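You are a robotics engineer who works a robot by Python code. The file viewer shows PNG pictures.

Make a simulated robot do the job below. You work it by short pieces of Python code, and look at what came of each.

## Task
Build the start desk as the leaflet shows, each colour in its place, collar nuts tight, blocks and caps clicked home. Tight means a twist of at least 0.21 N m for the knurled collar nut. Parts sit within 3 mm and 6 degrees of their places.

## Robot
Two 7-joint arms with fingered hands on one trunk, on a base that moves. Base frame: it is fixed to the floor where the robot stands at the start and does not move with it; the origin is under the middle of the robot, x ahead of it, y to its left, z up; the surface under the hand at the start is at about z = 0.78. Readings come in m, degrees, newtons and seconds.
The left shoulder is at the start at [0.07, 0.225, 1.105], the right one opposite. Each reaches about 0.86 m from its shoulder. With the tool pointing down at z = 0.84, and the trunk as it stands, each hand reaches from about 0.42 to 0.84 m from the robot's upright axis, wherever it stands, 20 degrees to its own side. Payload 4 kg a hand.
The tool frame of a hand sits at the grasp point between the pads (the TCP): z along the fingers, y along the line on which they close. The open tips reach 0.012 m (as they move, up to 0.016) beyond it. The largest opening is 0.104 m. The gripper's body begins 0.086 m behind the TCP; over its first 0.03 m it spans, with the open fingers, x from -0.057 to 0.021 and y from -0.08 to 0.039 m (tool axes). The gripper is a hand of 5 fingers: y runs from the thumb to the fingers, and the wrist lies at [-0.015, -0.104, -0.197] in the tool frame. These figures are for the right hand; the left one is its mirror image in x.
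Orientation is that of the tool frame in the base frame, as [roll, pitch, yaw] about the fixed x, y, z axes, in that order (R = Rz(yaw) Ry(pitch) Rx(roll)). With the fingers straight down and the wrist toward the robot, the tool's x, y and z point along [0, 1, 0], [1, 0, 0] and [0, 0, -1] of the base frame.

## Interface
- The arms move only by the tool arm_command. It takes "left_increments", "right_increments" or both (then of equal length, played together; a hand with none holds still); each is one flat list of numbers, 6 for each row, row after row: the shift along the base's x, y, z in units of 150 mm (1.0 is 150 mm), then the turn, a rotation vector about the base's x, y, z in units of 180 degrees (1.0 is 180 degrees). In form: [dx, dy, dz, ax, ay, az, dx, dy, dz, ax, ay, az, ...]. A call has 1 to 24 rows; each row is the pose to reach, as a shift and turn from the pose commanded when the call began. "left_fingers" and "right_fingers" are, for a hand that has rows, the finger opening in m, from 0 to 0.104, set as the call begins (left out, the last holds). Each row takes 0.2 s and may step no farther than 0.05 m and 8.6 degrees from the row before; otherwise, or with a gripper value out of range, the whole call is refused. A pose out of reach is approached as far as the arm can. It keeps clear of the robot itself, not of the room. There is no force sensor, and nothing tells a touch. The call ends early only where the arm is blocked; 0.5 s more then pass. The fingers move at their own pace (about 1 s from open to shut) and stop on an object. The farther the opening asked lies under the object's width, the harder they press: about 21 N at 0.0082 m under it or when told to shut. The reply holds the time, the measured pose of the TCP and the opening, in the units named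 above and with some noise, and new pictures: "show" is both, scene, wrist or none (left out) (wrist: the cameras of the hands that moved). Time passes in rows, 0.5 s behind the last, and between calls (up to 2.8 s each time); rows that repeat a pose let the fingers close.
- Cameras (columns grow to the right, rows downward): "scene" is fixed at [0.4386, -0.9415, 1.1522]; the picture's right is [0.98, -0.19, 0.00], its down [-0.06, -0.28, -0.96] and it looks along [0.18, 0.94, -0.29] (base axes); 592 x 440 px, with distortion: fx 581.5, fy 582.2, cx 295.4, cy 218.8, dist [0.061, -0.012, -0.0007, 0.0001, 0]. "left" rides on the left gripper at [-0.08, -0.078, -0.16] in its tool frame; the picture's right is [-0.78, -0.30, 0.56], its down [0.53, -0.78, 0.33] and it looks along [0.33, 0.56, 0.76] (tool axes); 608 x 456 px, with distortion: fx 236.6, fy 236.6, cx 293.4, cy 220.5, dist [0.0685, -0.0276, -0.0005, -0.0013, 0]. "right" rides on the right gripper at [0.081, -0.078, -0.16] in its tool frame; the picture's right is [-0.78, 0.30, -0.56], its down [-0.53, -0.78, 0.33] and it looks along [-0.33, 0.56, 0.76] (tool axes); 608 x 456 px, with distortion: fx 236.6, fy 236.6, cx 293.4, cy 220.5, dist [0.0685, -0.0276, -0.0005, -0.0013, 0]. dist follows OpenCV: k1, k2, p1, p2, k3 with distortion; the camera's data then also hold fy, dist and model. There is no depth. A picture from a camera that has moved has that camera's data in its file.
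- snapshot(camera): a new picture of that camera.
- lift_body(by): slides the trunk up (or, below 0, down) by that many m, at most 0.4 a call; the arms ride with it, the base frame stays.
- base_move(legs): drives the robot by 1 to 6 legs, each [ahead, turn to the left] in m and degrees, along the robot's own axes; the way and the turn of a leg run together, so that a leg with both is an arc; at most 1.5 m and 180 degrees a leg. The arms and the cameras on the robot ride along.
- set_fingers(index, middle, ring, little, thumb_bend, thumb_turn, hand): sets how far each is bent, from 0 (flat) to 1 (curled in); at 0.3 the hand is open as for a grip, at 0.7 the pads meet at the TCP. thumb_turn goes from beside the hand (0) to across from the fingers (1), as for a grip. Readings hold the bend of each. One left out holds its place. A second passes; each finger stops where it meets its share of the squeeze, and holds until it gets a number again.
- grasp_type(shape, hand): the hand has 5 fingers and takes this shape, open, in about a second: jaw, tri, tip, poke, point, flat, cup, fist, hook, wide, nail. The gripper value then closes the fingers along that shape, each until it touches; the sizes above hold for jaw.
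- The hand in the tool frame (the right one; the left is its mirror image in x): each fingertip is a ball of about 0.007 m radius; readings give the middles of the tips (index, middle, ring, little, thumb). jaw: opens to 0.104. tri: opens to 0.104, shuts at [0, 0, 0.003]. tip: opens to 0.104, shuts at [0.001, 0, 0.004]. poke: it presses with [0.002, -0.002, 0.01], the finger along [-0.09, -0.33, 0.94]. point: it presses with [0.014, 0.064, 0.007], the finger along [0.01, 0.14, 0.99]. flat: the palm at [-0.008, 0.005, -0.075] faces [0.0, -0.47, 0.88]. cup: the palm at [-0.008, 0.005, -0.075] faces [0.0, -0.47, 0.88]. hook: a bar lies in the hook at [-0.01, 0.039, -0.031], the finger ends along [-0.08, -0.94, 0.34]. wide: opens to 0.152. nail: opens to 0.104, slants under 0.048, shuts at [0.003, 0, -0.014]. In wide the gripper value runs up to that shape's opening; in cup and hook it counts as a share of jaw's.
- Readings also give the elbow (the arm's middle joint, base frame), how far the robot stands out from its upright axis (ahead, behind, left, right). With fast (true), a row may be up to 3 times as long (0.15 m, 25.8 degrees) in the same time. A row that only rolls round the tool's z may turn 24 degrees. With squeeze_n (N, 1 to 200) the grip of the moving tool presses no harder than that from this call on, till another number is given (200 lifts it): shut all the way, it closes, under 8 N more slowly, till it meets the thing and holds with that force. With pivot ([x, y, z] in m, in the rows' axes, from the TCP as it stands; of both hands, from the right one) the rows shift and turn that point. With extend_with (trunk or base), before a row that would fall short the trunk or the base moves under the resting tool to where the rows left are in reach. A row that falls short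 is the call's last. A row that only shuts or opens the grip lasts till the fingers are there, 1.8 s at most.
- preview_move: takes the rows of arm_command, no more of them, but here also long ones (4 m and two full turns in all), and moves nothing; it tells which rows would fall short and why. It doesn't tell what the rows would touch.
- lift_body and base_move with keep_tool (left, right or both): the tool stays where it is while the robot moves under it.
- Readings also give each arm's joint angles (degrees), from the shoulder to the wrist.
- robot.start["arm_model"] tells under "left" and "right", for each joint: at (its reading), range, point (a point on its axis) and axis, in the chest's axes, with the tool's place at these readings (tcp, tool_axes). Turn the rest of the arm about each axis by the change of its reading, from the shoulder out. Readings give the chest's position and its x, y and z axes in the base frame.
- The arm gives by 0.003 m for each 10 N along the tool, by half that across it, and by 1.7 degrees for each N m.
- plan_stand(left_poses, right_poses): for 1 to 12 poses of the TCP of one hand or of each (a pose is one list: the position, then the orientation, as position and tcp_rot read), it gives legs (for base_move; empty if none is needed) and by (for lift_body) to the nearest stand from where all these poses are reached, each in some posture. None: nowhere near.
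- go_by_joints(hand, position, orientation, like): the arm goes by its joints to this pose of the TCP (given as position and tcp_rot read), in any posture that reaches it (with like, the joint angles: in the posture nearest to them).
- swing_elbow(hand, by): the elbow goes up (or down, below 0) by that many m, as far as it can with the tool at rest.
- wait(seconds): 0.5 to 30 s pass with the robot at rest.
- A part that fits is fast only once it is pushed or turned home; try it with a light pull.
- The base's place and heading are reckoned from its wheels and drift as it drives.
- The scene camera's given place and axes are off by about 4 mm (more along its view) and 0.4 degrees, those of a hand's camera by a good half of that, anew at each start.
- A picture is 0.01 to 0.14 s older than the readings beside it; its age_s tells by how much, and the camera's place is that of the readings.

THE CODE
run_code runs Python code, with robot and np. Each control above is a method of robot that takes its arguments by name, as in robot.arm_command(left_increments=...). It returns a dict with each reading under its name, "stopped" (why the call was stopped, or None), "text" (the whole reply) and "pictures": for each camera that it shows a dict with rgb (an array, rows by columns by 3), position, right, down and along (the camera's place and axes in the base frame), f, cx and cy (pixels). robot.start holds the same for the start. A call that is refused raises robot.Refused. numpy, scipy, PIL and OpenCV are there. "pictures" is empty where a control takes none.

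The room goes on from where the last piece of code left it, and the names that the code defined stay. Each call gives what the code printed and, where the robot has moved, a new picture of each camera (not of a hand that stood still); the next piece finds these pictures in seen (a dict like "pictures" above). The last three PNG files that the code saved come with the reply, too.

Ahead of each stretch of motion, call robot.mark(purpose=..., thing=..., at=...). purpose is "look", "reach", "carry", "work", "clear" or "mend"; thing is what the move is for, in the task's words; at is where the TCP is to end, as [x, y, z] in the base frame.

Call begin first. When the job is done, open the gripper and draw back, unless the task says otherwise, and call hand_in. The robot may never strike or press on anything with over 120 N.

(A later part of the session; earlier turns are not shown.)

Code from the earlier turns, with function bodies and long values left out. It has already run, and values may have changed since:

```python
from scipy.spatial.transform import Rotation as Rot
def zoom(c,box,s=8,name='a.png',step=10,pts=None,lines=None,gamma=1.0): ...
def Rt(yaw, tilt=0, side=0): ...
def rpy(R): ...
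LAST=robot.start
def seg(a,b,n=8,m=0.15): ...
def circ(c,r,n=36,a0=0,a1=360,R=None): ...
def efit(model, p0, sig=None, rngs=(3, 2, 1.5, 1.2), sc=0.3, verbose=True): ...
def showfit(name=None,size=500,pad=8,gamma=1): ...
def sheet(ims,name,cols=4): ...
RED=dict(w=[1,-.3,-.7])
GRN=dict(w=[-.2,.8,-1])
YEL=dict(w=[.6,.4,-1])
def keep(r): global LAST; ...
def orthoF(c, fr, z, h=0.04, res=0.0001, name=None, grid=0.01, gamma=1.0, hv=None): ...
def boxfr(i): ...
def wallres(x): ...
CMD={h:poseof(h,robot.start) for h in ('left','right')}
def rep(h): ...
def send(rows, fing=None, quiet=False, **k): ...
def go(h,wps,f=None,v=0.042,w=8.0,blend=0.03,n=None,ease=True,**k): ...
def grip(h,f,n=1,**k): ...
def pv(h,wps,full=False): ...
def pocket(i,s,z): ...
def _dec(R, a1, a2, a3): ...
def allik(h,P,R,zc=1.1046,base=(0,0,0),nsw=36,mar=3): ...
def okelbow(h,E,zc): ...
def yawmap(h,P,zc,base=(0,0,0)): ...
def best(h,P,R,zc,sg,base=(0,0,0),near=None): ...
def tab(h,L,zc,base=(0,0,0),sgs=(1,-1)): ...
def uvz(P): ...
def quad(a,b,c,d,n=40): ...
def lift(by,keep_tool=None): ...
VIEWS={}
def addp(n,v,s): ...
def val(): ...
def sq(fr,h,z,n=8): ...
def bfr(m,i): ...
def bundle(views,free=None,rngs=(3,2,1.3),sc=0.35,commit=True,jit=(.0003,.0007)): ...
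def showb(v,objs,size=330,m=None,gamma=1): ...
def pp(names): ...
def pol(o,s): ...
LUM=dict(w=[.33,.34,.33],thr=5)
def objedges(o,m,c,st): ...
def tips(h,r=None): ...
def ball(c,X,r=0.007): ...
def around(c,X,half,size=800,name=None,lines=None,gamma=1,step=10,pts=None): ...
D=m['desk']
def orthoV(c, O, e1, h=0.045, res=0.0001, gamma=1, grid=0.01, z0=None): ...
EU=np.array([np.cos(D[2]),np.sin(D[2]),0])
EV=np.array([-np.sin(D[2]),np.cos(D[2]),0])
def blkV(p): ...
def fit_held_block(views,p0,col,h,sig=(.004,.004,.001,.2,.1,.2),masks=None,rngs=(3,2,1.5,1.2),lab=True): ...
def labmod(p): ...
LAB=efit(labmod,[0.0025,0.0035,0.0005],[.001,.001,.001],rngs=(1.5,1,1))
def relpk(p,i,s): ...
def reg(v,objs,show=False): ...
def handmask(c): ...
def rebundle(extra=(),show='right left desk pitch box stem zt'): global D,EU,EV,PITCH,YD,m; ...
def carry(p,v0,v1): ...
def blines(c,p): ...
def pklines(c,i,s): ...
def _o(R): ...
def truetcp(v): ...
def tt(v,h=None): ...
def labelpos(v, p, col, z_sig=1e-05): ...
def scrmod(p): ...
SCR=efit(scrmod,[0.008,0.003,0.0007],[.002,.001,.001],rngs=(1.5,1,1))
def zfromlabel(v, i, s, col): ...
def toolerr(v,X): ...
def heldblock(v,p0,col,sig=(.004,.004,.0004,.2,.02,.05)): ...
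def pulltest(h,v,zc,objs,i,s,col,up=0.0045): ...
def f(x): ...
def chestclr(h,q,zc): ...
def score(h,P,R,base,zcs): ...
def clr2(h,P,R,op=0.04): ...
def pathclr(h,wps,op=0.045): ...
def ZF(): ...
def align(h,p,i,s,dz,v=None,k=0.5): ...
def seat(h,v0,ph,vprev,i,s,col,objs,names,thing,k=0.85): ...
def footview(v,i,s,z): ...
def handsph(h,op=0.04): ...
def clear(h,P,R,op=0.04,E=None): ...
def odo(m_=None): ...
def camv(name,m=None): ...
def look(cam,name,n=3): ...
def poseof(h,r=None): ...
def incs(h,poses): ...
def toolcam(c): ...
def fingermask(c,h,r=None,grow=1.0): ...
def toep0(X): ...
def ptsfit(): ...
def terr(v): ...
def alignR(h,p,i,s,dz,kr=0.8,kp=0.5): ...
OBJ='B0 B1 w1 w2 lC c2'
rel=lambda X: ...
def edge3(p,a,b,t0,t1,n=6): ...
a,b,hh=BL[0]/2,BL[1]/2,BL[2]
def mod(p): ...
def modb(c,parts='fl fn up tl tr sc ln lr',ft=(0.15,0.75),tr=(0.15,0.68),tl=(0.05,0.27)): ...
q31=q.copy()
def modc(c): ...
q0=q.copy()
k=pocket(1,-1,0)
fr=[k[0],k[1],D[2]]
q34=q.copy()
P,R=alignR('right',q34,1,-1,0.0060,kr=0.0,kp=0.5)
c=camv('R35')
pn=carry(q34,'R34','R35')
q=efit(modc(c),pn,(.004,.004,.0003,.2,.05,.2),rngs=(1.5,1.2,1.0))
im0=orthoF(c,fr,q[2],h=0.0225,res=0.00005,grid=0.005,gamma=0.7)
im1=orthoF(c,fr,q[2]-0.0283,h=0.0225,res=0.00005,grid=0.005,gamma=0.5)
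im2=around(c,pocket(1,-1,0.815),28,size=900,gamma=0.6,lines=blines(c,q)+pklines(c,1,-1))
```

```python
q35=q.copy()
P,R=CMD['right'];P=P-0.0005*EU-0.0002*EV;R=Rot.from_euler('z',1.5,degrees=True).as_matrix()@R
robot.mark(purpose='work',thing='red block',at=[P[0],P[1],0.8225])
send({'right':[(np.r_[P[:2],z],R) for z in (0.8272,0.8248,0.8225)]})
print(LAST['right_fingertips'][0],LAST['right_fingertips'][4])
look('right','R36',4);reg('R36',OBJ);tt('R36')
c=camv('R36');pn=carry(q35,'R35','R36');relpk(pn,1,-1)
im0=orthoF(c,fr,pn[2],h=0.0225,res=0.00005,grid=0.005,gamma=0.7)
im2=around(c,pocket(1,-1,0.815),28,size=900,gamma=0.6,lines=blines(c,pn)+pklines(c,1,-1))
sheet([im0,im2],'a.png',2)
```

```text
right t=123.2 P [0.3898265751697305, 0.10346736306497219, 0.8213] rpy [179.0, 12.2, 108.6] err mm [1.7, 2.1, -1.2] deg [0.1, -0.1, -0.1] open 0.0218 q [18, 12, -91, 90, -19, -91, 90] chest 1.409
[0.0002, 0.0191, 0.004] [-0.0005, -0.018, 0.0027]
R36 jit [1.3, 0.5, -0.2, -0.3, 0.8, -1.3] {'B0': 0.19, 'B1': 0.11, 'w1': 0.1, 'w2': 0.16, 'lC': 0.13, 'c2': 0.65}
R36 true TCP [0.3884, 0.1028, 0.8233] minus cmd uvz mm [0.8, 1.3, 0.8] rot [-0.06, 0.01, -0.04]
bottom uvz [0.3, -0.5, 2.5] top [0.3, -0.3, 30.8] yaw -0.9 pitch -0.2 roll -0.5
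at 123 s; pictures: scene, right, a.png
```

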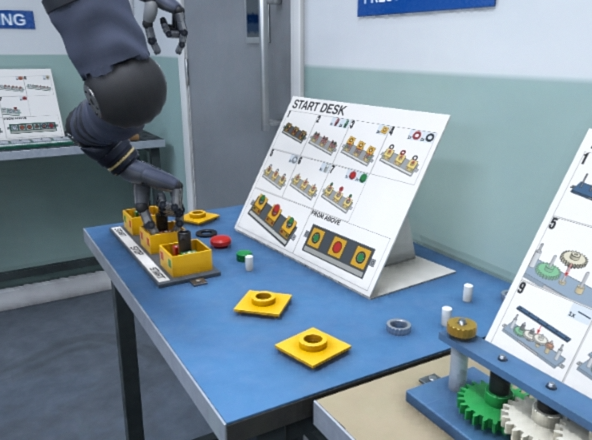

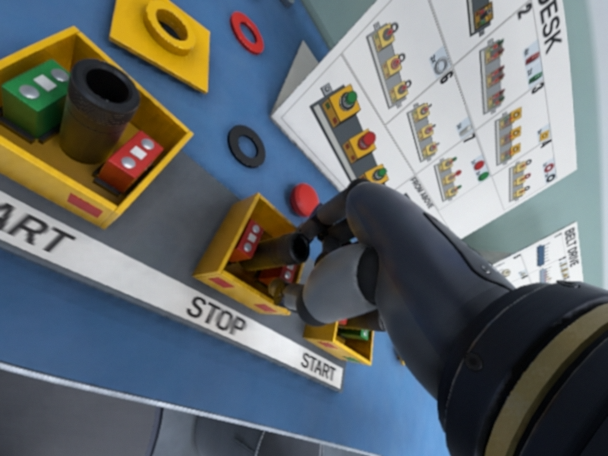

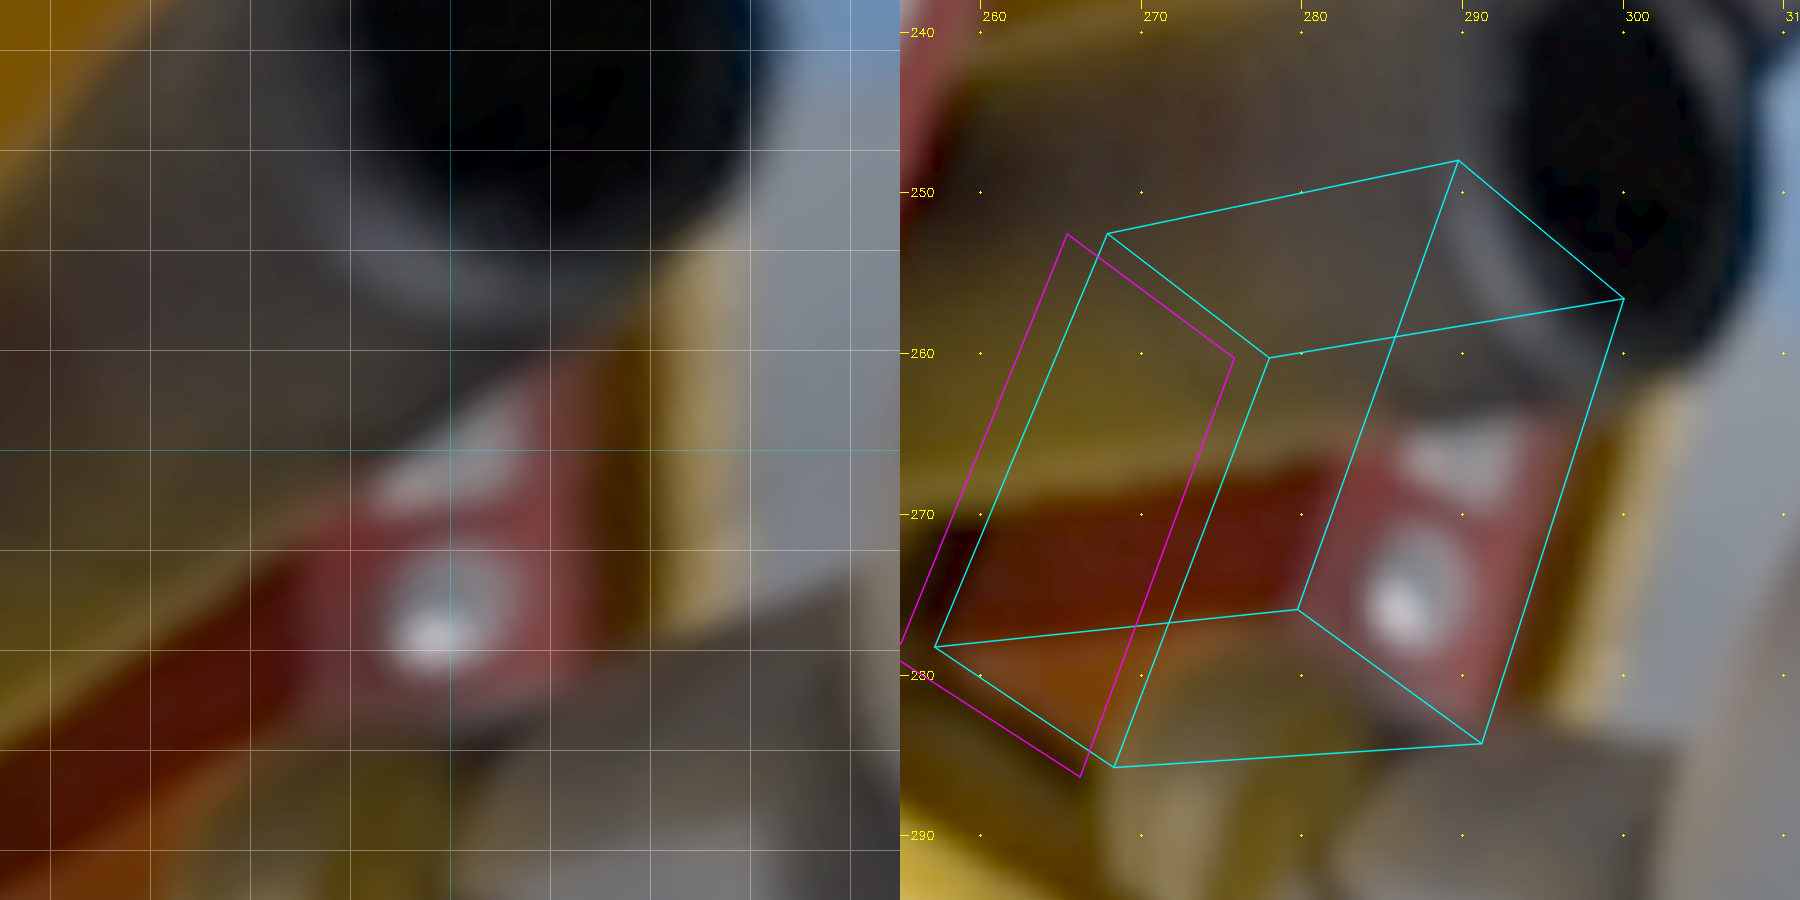

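```python
P,R=CMD['right']
robot.mark(purpose='work',thing='red block',at=[P[0],P[1],0.8145])
send({'right':[(np.r_[P[:2],z],R) for z in (0.8215,0.8205,0.8195,0.817,0.8145)]},{'right':0.0},squeeze_n=18)
print(LAST['right_fingertips'][0],LAST['right_fingertips'][4])
look('right','R37',4);reg('R37',OBJ);tt('R37')
c=camv('R37');pn=carry(q35,'R35','R37');relpk(pn,1,-1)
im0=orthoF(c,fr,0.8214,h=0.0225,res=0.00005,grid=0.005,gamma=0.7)
im2=around(c,pocket(1,-1,0.815),28,size=900,gamma=0.6,lines=blines(c,pn)+pklines(c,1,-1))
sheet([im0,im2],'a.png',2)
```

```text
right t=124.5 P [0.3886384637345606, 0.10458019333847235, 0.8196] rpy [178.9, 12.2, 108.4] err mm [0.5, 3.3, 5.1] deg [0.2, -0.2, -0.3] open 0.0212 q [18, 12, -91, 89, -20, -90, 91] chest 1.409
[-0.0006, 0.0184, 0.0028] [-0.0008, -0.0156, 0.0031]
R37 jit [0.5, -0.1, -0.4, -1.1, -0.1, -1.5] {'B0': 0.21, 'B1': 0.1, 'w1': 0.12, 'w2': 0.21, 'lC': 0.12, 'c2': 0.5}
R37 true TCP [0.388, 0.1033, 0.8202] minus cmd uvz mm [0.6, 1.9, 5.7] rot [0.13, -0.26, -0.15]
bottom uvz [0.3, 0.2, -0.6] top [0.0, 0.3, 27.7] yaw -1.0 pitch -0.5 roll -0.4
at 125 s; pictures: scene, a.png
```

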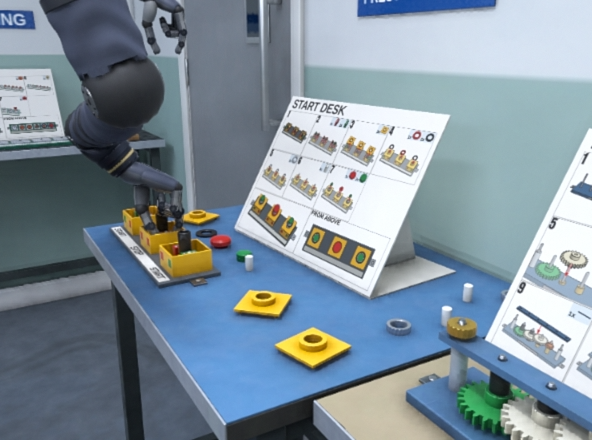

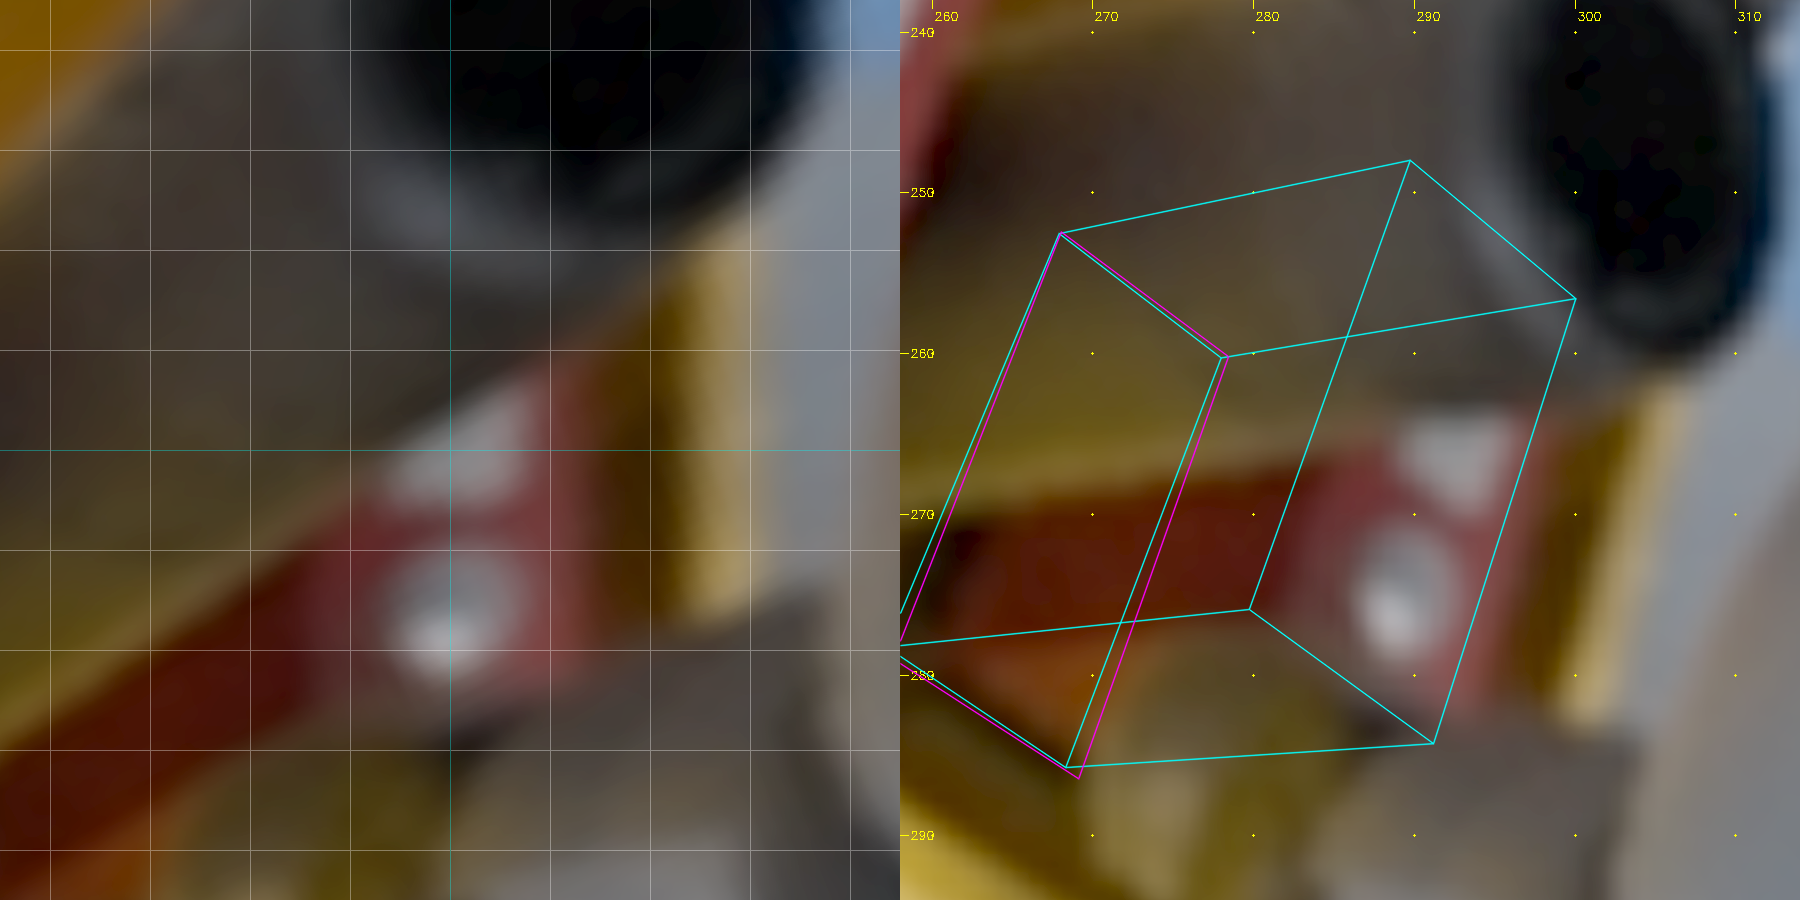

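```python
P,R=CMD['right'];zc=0.8202
send({'right':[(np.r_[P[:2],z],R) for z in (zc-0.003,zc-0.0005,zc+0.001,zc+0.003,zc+0.0045)]},squeeze_n=2.5)
look('right','R38',4);reg('R38',OBJ);tt('R38')
print(LAST['right_fingertips'][0],LAST['right_fingertips'][4])
c=camv('R38');pn=carry(q35,'R35','R38');relpk(pn,1,-1)
im0=orthoF(c,fr,0.8214,h=0.0225,res=0.00005,grid=0.005,gamma=0.7)
im2=around(c,pocket(1,-1,0.815),28,size=900,gamma=0.6,lines=blines(c,np.r_[fr[0],fr[1],0.8214,D[2],0,0]))
sheet([im0,im2],'a.png',2)
```

```text
right t=126.0 P [0.388614825150059, 0.10238032033820102, 0.8215] rpy [179.1, 12.3, 108.7] err mm [0.5, 1.1, -3.2] deg [0.0, -0.0, -0.0] open 0.0219 q [19, 12, -92, 90, -19, -91, 91] chest 1.408
R38 jit [1.0, 0.7, -0.6, -1.0, 0.1, 0.7] {'B0': 0.18, 'B1': 0.16, 'w1': 0.1, 'w2': 0.2, 'lC': 0.11, 'c2': 0.61}
R38 true TCP [0.3879, 0.1024, 0.8228] minus cmd uvz mm [0.2, 1.1, -1.9] rot [-0.12, 0.03, -0.04]
[0.0003, 0.0194, 0.0044] [0.0003, -0.0176, 0.0029]
bottom uvz [-0.3, -0.7, 2.0] top [-0.4, -0.5, 30.3] yaw -0.9 pitch -0.1 roll -0.5
at 126 s; pictures: scene, a.png
```

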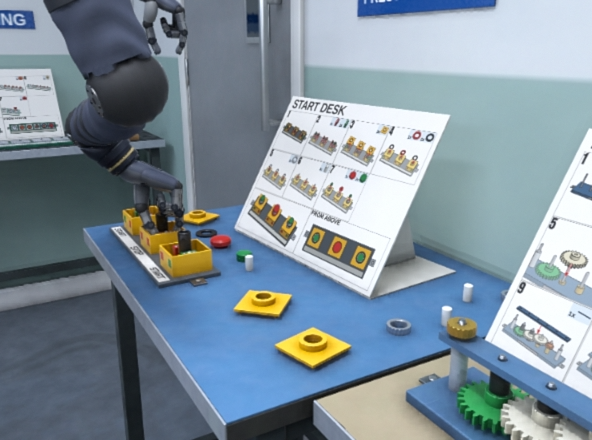

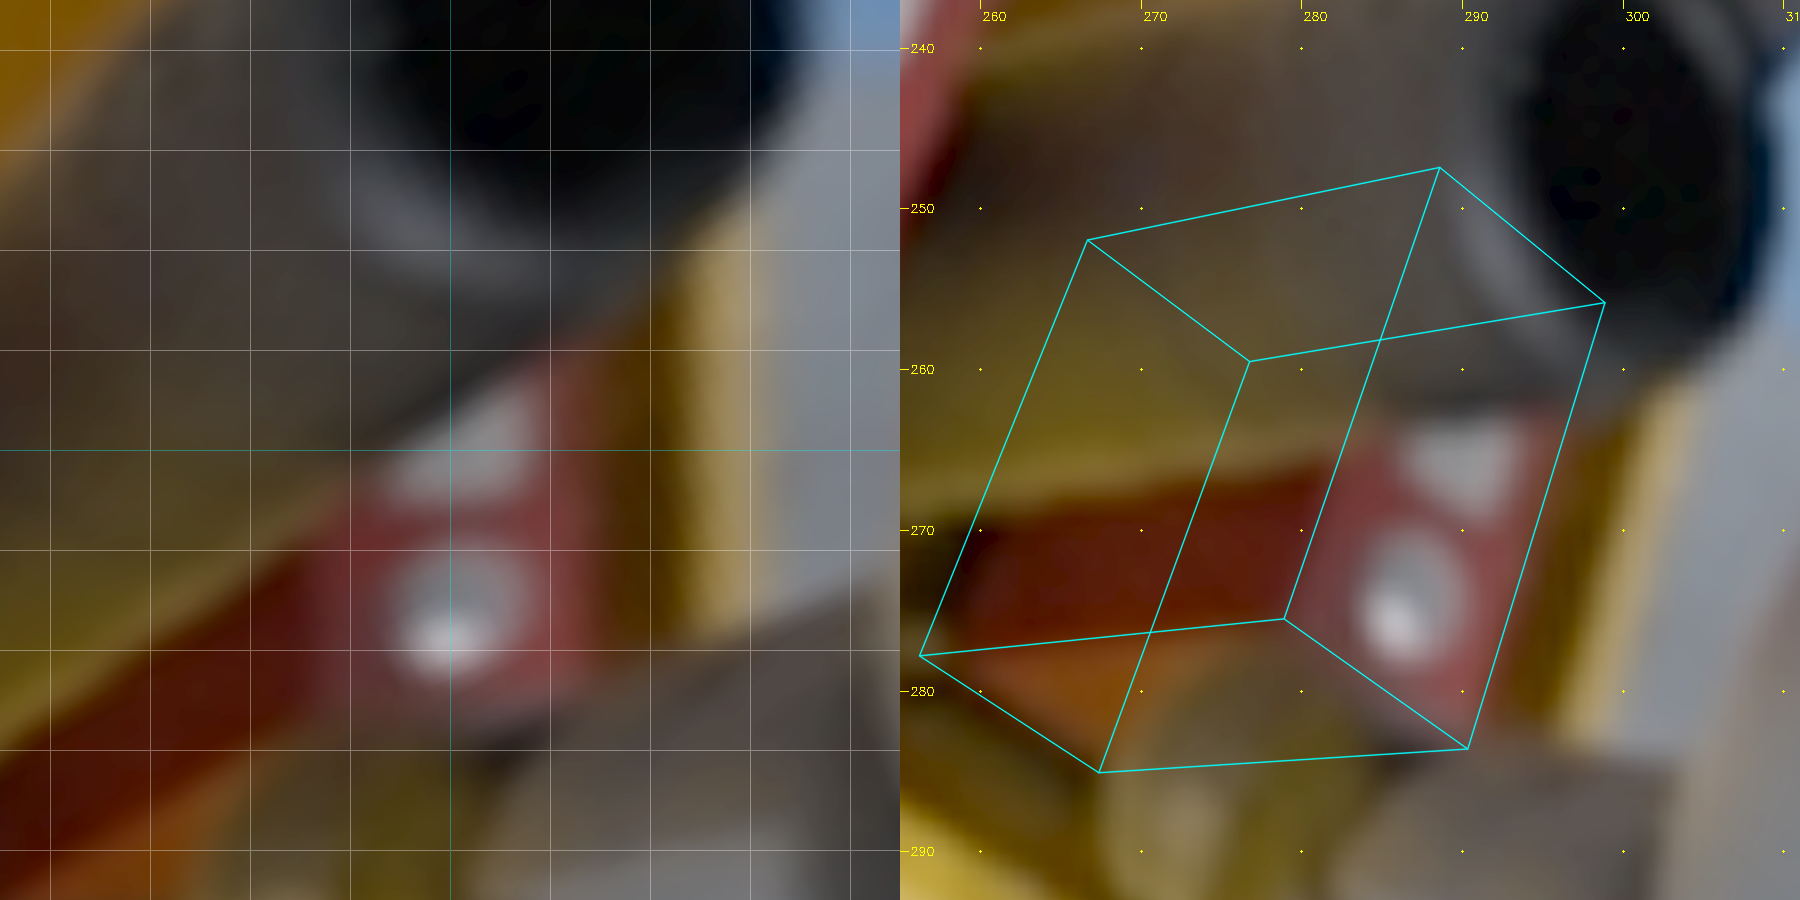

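```python
look('scene','S17',12);cs=camv('S17');m=val()
print({k:np.round(m[k],4).tolist() for k in m if k in('lA','lB','lC','lid','zt','box','stem','ring','nut','pin','cap','capr') or not k.startswith('j')})
ims=[around(cs,[*m['lB'][:2],0.788],45,size=900,gamma=0.9),around(cs,[*m['lA'][:2],0.788],38,size=900,gamma=0.9),around(camv('R38'),[*m['lC'][:2],0.788],60,size=900,gamma=0.9)]
ims.append(around(cs,[0.66,0.13,0.96],45,size=900))
sheet(ims,'a.png',2)
c=camv('R38');zoom(c,(380,40,600,260),5,'b.png')
```

```text
{'scene': [-0.0037, 0.0001, 0.0033, 0.0012, -0.0065, 0.0025], 'left': [-0.0011, 0.0013, 0.0023, -0.0029, 0.0029, -0.0001], 'right': [0.0, -0.0012, 0.001, -0.0012, 0.0029, -0.0007], 'desk': [0.3836, 0.1219, 0.3271], 'pitch': [0.1249], 'box': [0.034, 0.031, 0.824, 0.789], 'stem': [0.0097, 0.0077, 0.852], 'zt': [0.7811], 'blk': [0.0254, 0.0132, 0.028], 'lid': [0.0341, 0.0084, 0.0115, 0.014], 'r1': [0.4657, -0.0933, 0.675], 'r2': [0.5058, -0.3231, 0.6769], 'r3': [0.8863, -0.1501, 1.1811], 'r4': [0.6454, 0.3141, 0.5804], 'g1': [0.4429, -0.218, 1.8959], 'g2': [0.5371, 0.3671, -0.0618], 'lA': [0.5333, -0.1616, -0.4488], 'lB': [0.5765, -0.3007, 0.5687], 'lC': [0.4513, 0.302, -0.7618], 'p1': [0.5291, -0.0107], 'p2': [0.7713, -0.264], 'p3': [0.8357, -0.1968], 'n1': [0.7022, -0.2661], 'n2': [0.9029, -0.2051], 'n3': [0.7061, 0.3569], 'c1': [0.5258, 0.0417], 'c2': [0.4892, 0.1184], 'c3': [0.6831, 0.4152], 'w1': [0.4654, 0.2005], 'w2': [0.568, 0.3054], 'w3': [0.6267, 0.3715], 'pin': [0.0063, 0.0245], 'gcap': [0.0137, 0.0118], 'ring': [0.0219, 0.0031], 'rcap': [0.0195, 0.0066, 0.0145], 'nut': [0.0163, 0.0079, 0.0109], 'odo': [-0.0016, -0.0042, -0.0107]}
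at 126 s; pictures: a.png, b.png
```

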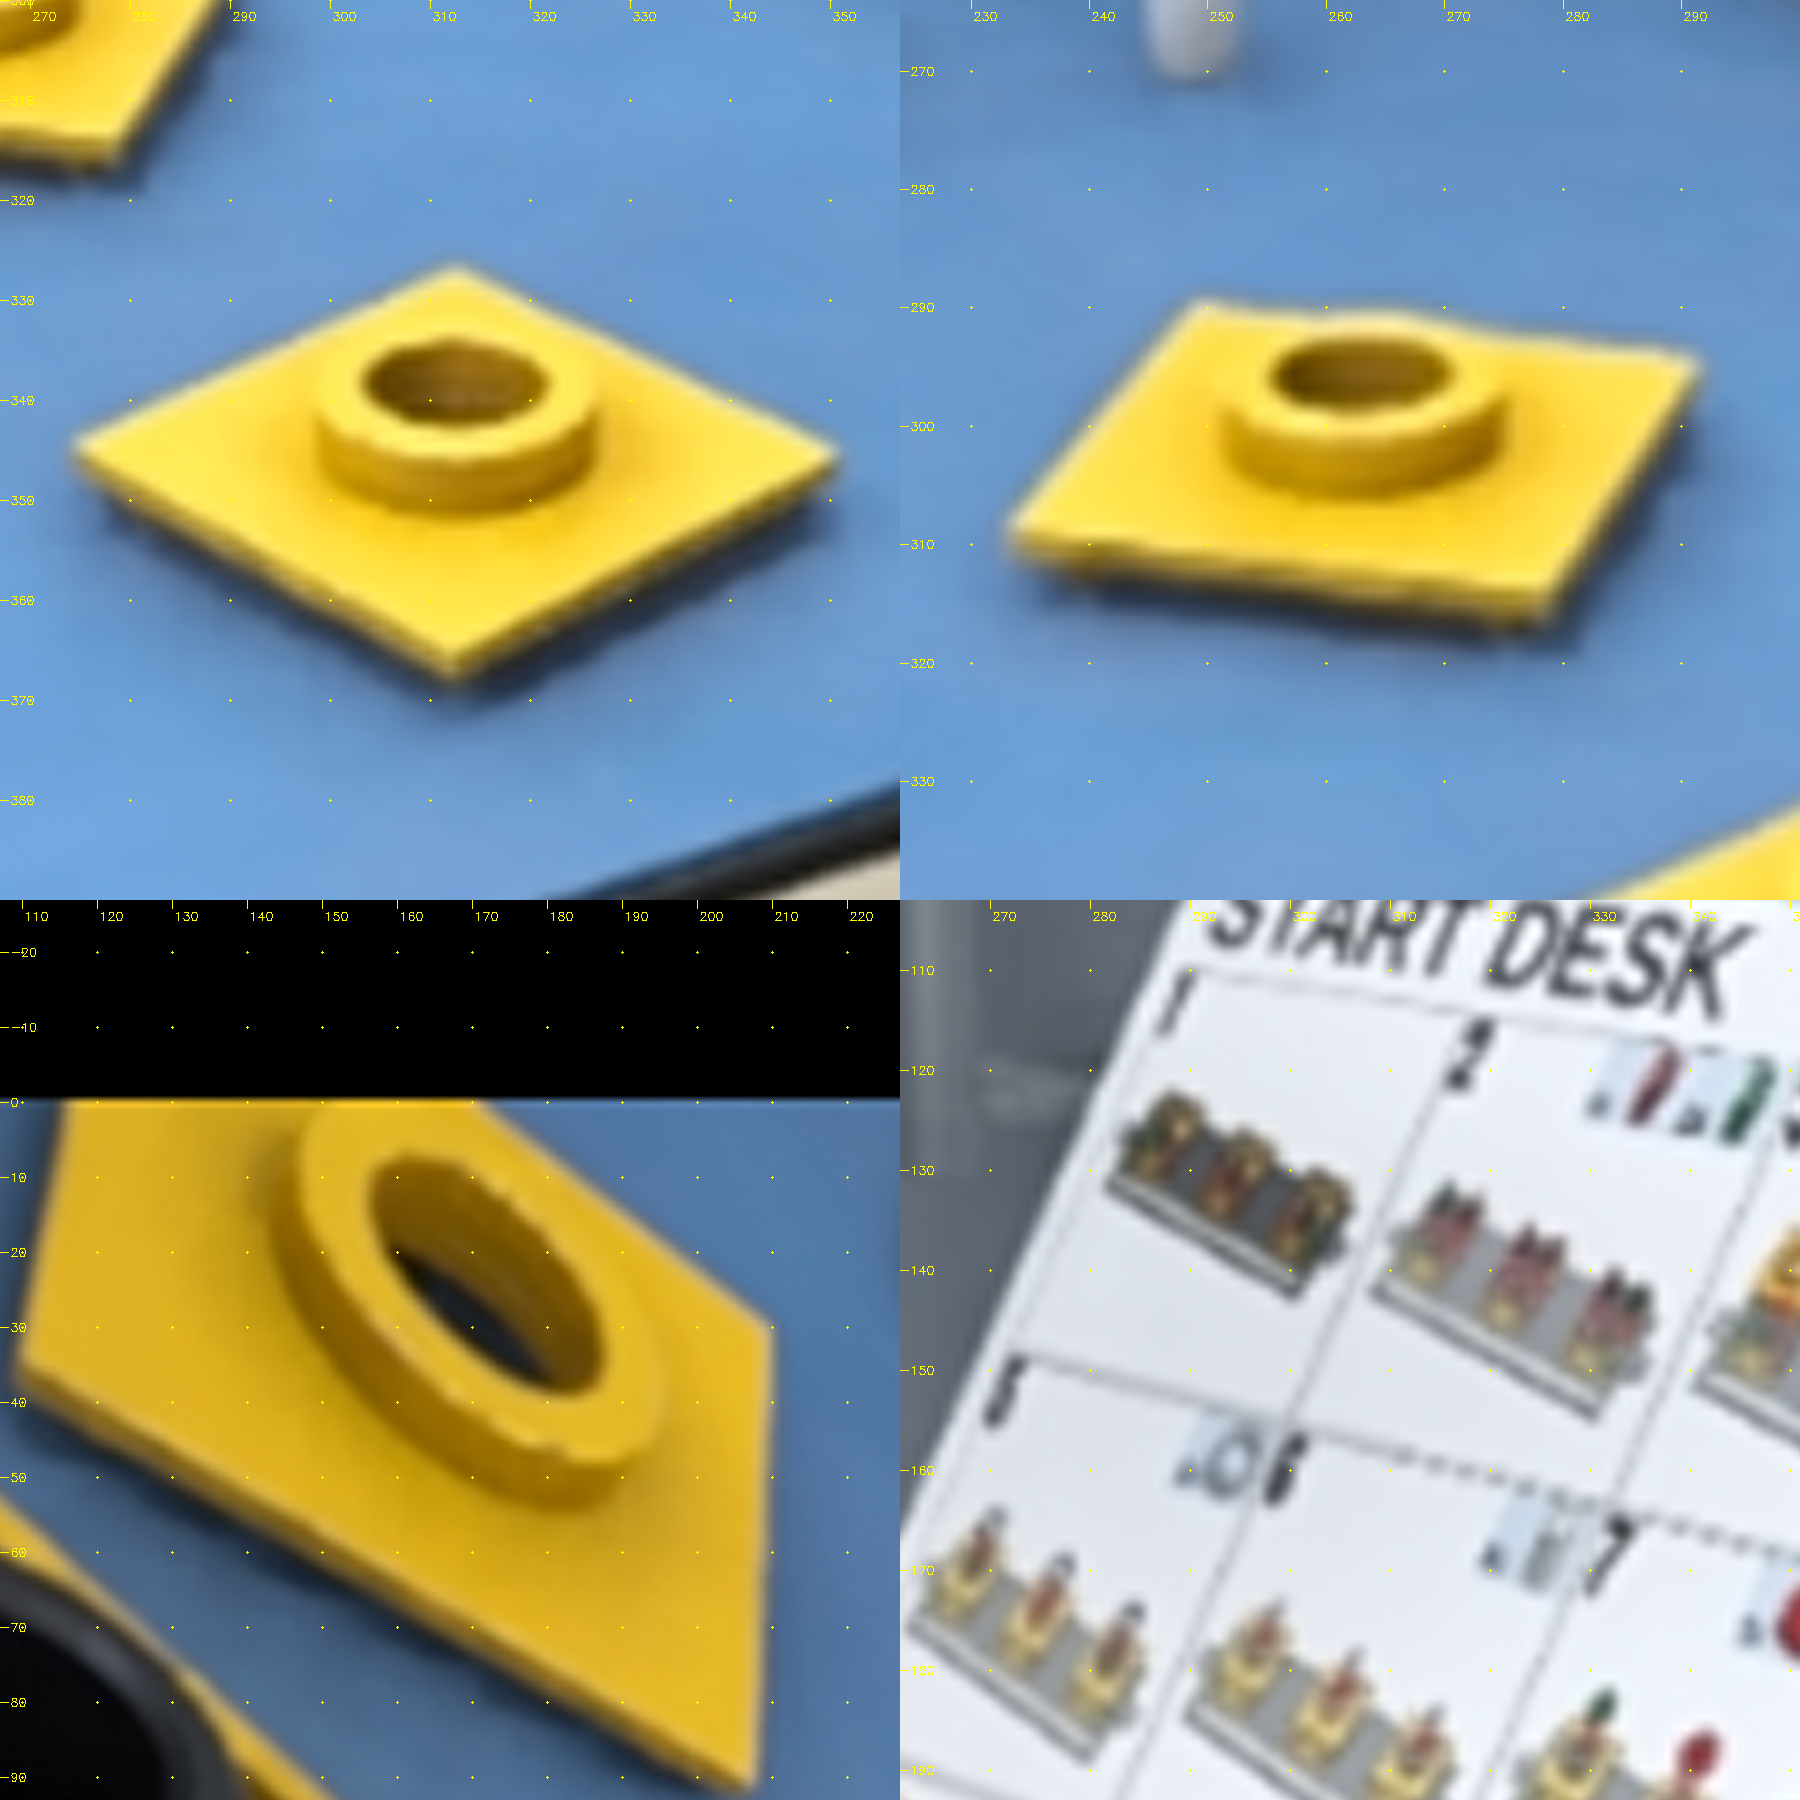

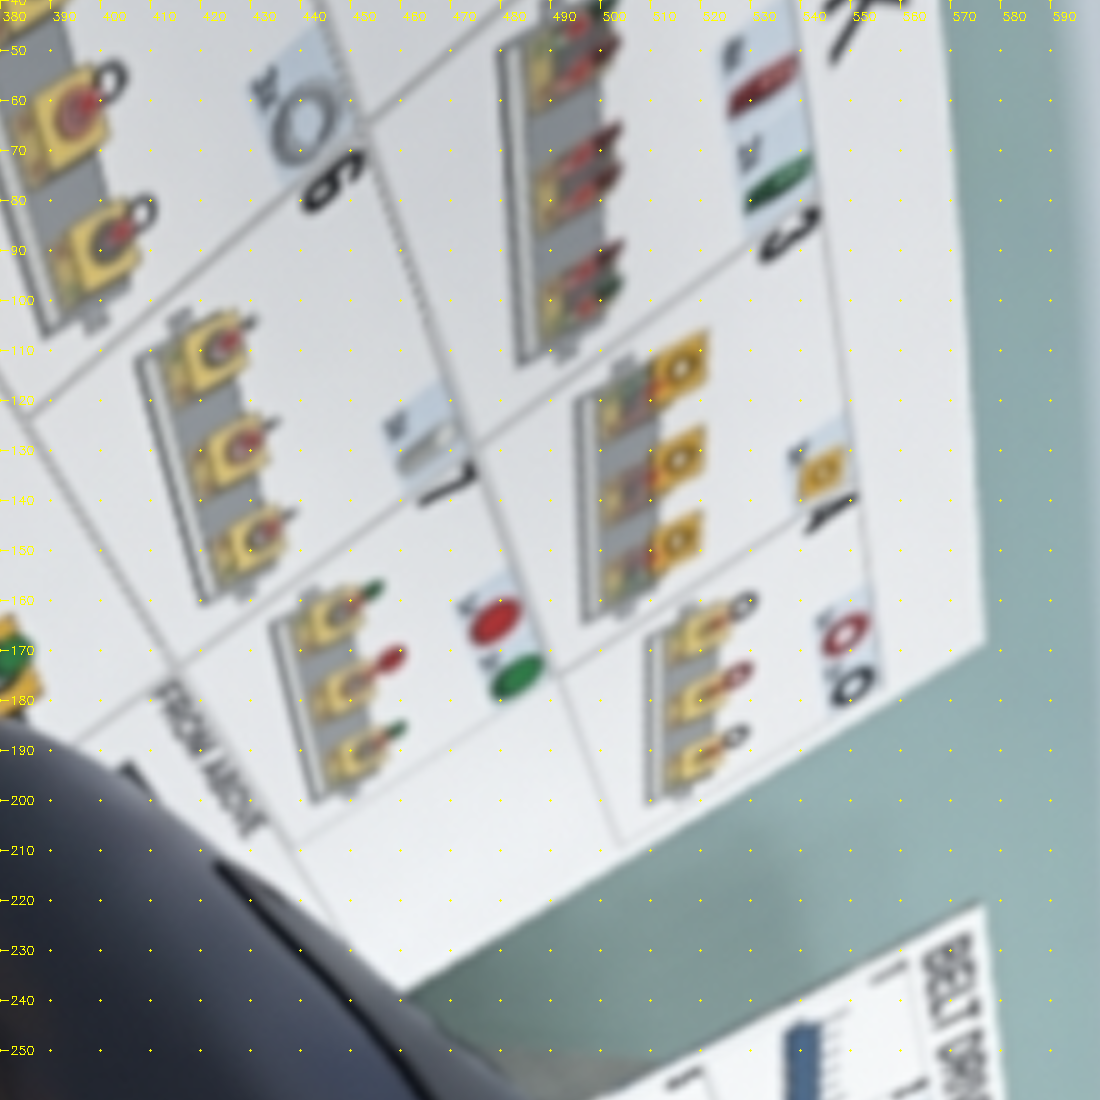

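```python
print(LUM,YEL,RED,GRN)
def lidV(p,g):
    # p: x,y,z(top face centre),yaw,pitch,roll ; g: half,thick,boss r,boss h,hole r
    R=Rot.from_euler('ZYX',p[3:6]).as_matrix();return np.array(p[:3]),R
LG=np.array([0.034,0.003,0.018,0.008,0.0115])
def lidedges(c,p,g=None,mask=None,n=10,boss=True):
    g=LG if g is None else g
    O,R=lidV(p,g);e=R.T@(c['position']-O);out=[]
    C=[np.array([x*g[0],y*g[0],0]) for x,y in ((1,1),(-1,1),(-1,-1),(1,-1))];N=[(0,1),(-1,0),(0,-1),(1,0)]
    W=lambda v:O+R@v;mk={} if mask is None else dict(mask=mask)
    for k in range(4):
        A,B=C[k],C[(k+1)%4];face=e[:2]@N[k]>g[0]
        if face: out.append((c,seg(W(A),W(B),n,.08),dict(w=[.5,.5,0],sign=1,thr=6,**mk)))
        else: out.append((c,seg(W(A),W(B),n,.08),dict(w=[.5,.5,-1],sign=1,thr=8,**mk)))
    if boss:
        az=np.degrees(np.arctan2(e[1],e[0]))
        out.append((c,circ(W([0,0,g[3]]),g[4],20,R=R),dict(w=[.5,.5,0],sign=-1,thr=8,**mk)))
        out.append((c,circ(W([0,0,g[3]]),g[2],10,az-55,az+55,R=R),dict(w=[.5,.5,0],sign=1,thr=6,**mk)))
        out.append((c,circ(W([0,0,0]),g[2],10,az-55,az+55,R=R),dict(w=[.5,.5,0],sign=-1,thr=4,**mk)))
    return out
zt=m['zt'][0]
def mod(x):
    g=np.r_[x[0],0.003,x[1],x[2],x[3]]
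    return lidedges(cs,np.r_[x[4:6],x[7],x[6],0,0],g)+lidedges(cs,np.r_[x[8:10],x[7],x[10],0,0],g)+lidedges(c,np.r_[x[11:13],x[7],x[13],0,0],g)
x=efit(mod,np.r_[0.034,0.018,0.008,0.0115,m['lA'],zt+0.007,m['lB'],m['lC']],[.001,.002,.003,.002,.005,.005,.1,.002,.005,.005,.1,.005,.005,.1])
showfit('a.png',900)
```

```text
{'w': [0.33, 0.34, 0.33], 'thr': 5} {'w': [0.6, 0.4, -1]} {'w': [1, -0.3, -0.7]} {'w': [-0.2, 0.8, -1]}
fit [0.0342, 0.0179, 0.0089, 0.0114, 0.5337, -0.1606, -0.4476, 0.789, 0.577, -0.2998, 0.5684, 0.452, 0.3025, -0.7627] sd [0.0001, 0.0001, 0.0001, 0.0001, 0.0002, 0.0014, 0.0059, 0.0007, 0.0003, 0.0012, 0.0052, 0.0007, 0.0005, 0.0029] n 229 mad 0.11
at 126 s; pictures: a.png
```

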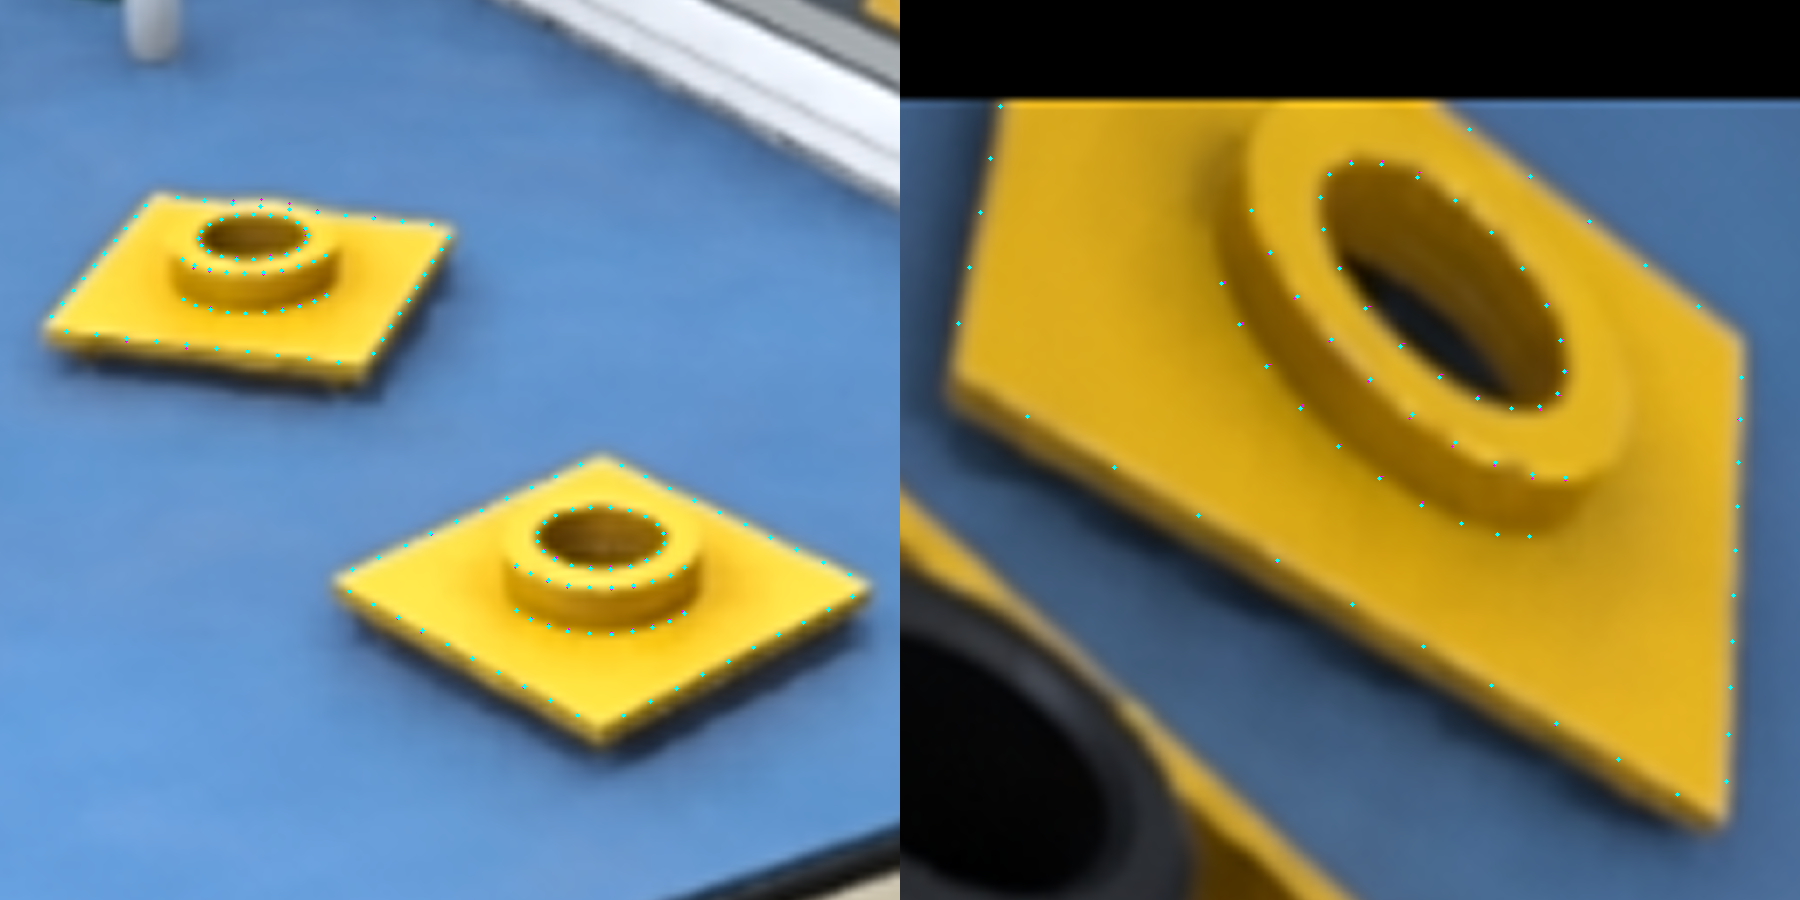

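```python
LG=np.array([0.0342,0.003,0.0179,0.0089,0.0114]);ZL=0.789
LID={'lA':np.r_[x[4:6],ZL,x[6],0,0],'lB':np.r_[x[8:10],ZL,x[10],0,0],'lC':np.r_[x[11:13],ZL,x[13],0,0]}
P,R=CMD['right']
A=LID['lA'];YA=100
w1=[(P+[0,0,0.05],R)]
w2=[(np.array([0.43,0.02,0.895]),Rt(105,0,-6)),(np.r_[A[:2]+[-0.02,0.03],0.875],Rt(YA)),(np.r_[A[:2],0.832],Rt(YA))]
print(rpy(Rt(105,0,-6)))
pv('right',w1+w2+[(np.r_[A[:2],0.80],Rt(YA))])
pv('right',w1+[(pocket(1,0,0.84),Rt(144.4))])
pv('right',w1+[(np.r_[LID['lB'][:2],0.80],Rt(126))])
pv('right',w1+[(pocket(2,0,0.84),Rt(112))])
pv('left',[(np.r_[LID['lC'][:2],0.80],Rt(92))])
pv('left',[(pocket(0,0,0.84),Rt(64.3))])
print(pathclr('right',w1+w2,0.052))
```

```text
[180.   6. 105.]
right 6 every row is in reach
right 4 every row is in reach
right 6 every row is in reach
right 3 every row is in reach
left 5 every row is in reach
left 5 every row is in reach
min clearance {'leaf': (0.115, 0), 'belt': (0.276, 7), 'wall': (0.347, 2)}
None
at 126 s; pictures: scene
```

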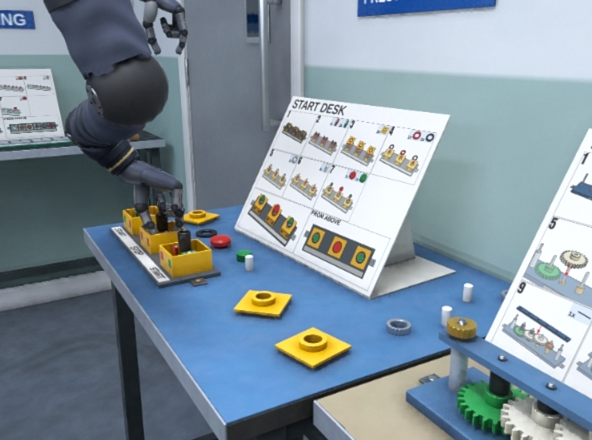

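```python
P,R=CMD['right']
robot.mark(purpose='clear',thing='red block',at=(P+[0,0,0.045]).tolist())
send({'right':[(P+[0,0,-0.001],R),(P+[0,0,0.004],R),(P+[0,-0.001,0.022],R),(P+[0.001,-0.003,0.045],R)]},{'right':0.030},squeeze_n=8)
robot.mark(purpose='reach',thing='lid',at=[A[0],A[1],0.80])
go('right',w2,f=0.052)
print(LAST['right_fingertips'])
look('right','R39');reg('R39','B2 B1 lA lB p1 c1');tt('R39')
def fitlid(v,p0,sig=(.004,.004,.0005,.1,.001,.001),mask=True,rngs=(3,2,1.5,1.2),views=None):
    cams=[camv(w) for w in (views or [v])];mk=[(handmask(VIEWS[w]) if VIEWS[w]['cam']!='scene' else None) if mask else None for w in (views or [v])]
    return efit(lambda p:sum([lidedges(c,p,mask=k) for c,k in zip(cams,mk)],[]),p0,sig,rngs=rngs)
A=fitlid('R39',LID['lA']);showfit('a.png',900);toolerr('R39',A[:3]);
```

```text
right t=127.3 P [0.3901932431643458, 0.10036324409468048, 0.8687] rpy [179.1, 12.2, 108.6] err mm [1.1, 2.0, -1.0] deg [0.1, 0.0, -0.1] open 0.0283 q [20, 14, -90, 100, -18, -98, 87] chest 1.408
right t=129.6 P [0.5354996387267864, -0.1604130995575985, 0.8284] rpy [180.0, -0.3, 100.8] err mm [1.8, 0.2, -3.6] deg [0.3, 0.1, 0.2] open 0.0503 q [16, 61, -82, 104, -17, -51, 108] chest 1.408
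[[0.0001, 0.0326, 0.0034], [-0.0079, -0.0047, -0.0478], [-0.0253, -0.0071, -0.0558], [-0.0366, -0.0075, -0.0624], [-0.0004, -0.034, 0.0033]]
R39 jit [0.2, 1.0, 0.6, -2.0, 0.5, -0.8] {'B2': None, 'B1': None, 'lA': 0.11, 'lB': 0.08, 'p1': 0.13, 'c1': 0.3}
R39 true TCP [0.5348, -0.1605, 0.8288] minus cmd uvz mm [1.0, -0.3, -3.2] rot [0.13, -0.08, 0.08]
fit [0.5333, -0.1616, 0.7895, -0.4469, 0.0002, 0.0] sd [0.0001, 0.0001, 0.0003, 0.003, 0.001, 0.001] n 67 mad 0.14
target in tool mm [-0.9 -1.7 39.3]
at 130 s; pictures: scene, right, a.png
```

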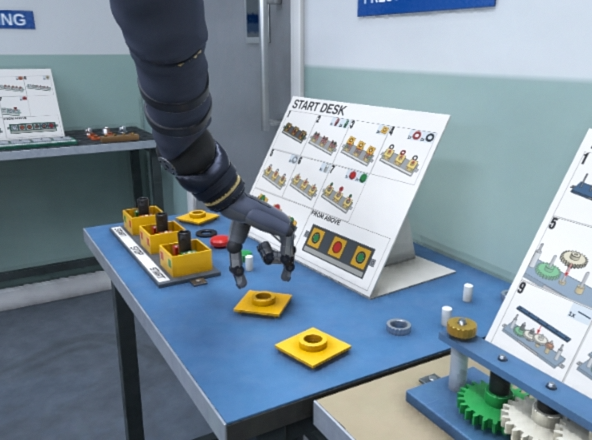

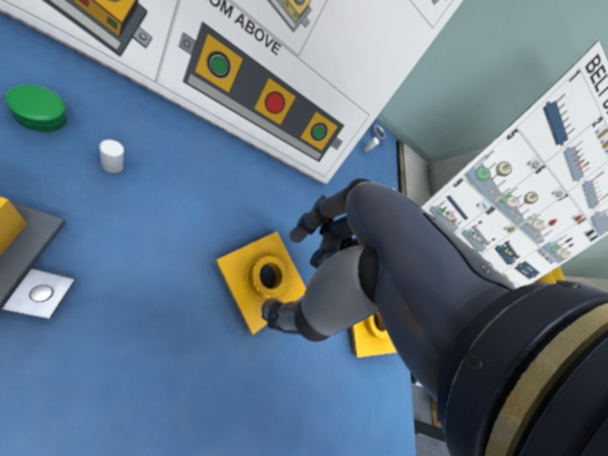

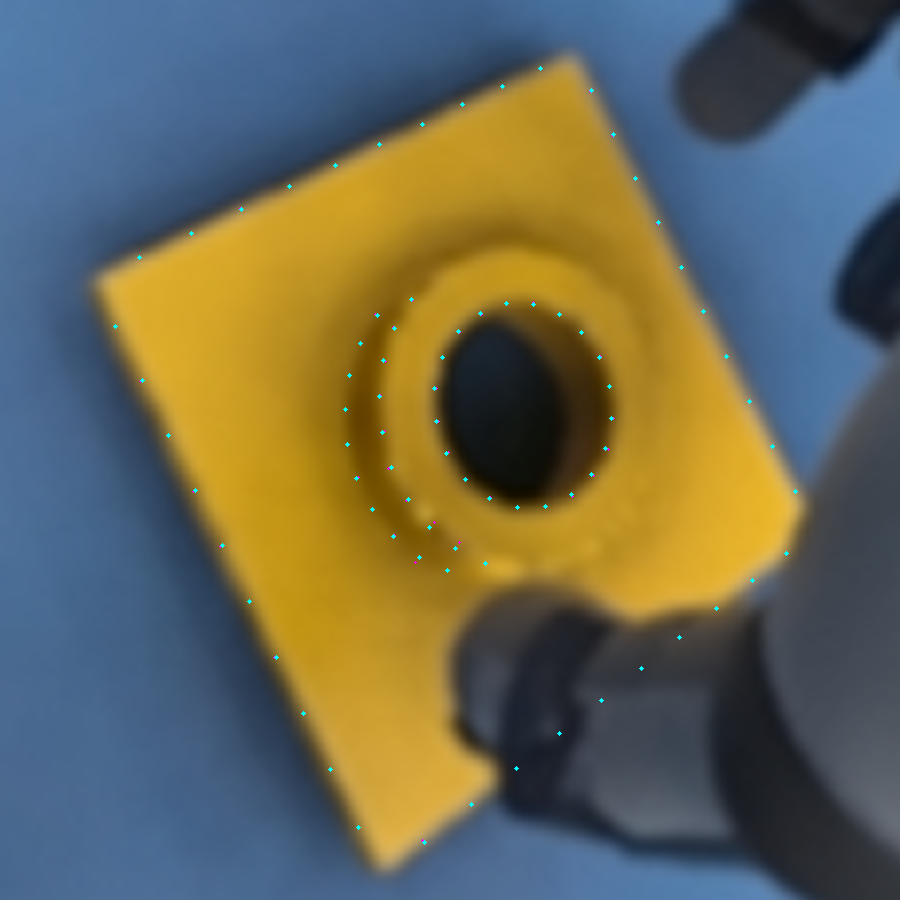

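```python
def descend_to(h,v,X,dz,n=3,bias=(0,0)):
    # bring the true TCP to dz above X, using the tracking error seen in view v
    Pt,Rtr=truetcp(v);P,R=CMD[h];T=np.array(X[:3])+[0,0,dz]+Rtr@np.r_[bias,0];return P+(T-Pt),R
P1,R1=descend_to('right','R39',A,0.0113);P0=CMD['right'][0]
robot.mark(purpose='reach',thing='lid',at=P1.tolist())
send({'right':[(np.r_[P1[:2],P1[2]+d],R1) for d in (0.016,0.004,0)]})
grip('right',0.0,squeeze_n=8)
print(LAST['right_fingertips'])
look('right','R40');reg('R40','lB p1 c1');tt('R40')
A2=fitlid('R40',A,sig=(.004,.004,.001,.1,.05,.05));showfit('a.png',900);toolerr('R40',A2[:3]);
```

```text
right t=130.7 P [0.5333890151426631, -0.16139047772706122, 0.8026] rpy [180.0, -0.2, 100.8] err mm [1.2, 0.3, -1.4] deg [0.2, 0.0, 0.2] open 0.0501 q [16, 58, -84, 99, -20, -50, 111] chest 1.407
right t=132.0 P [0.5330825855741257, -0.16198721964743046, 0.8027] rpy [180.0, -0.2, 100.8] err mm [0.9, -0.3, -1.3] deg [0.2, 0.0, 0.2] open 0.0314 q [16, 58, -84, 99, -20, -49, 111] chest 1.407
[[-0.0004, 0.0214, 0.0036], [-0.008, -0.0035, -0.0495], [-0.0246, -0.0076, -0.0571], [-0.0356, -0.0078, -0.0634], [-0.0003, -0.0238, 0.0025]]
R40 jit [0.2, 0.5, -0.2, -2.1, 1.0, 1.0] {'lB': 0.33, 'p1': 0.18, 'c1': 0.28}
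R40 true TCP [0.5329, -0.1616, 0.8033] minus cmd uvz mm [0.7, -0.1, -0.7] rot [0.07, -0.11, 0.1]
fit [0.5322, -0.1615, 0.7896, -0.462, 0.0073, -0.0021] sd [0.0002, 0.0001, 0.0004, 0.0038, 0.0068, 0.0082] n 55 mad 0.10
target in tool mm [ 0.1 -0.8 13.7]
at 132 s; pictures: scene, right, a.png
```

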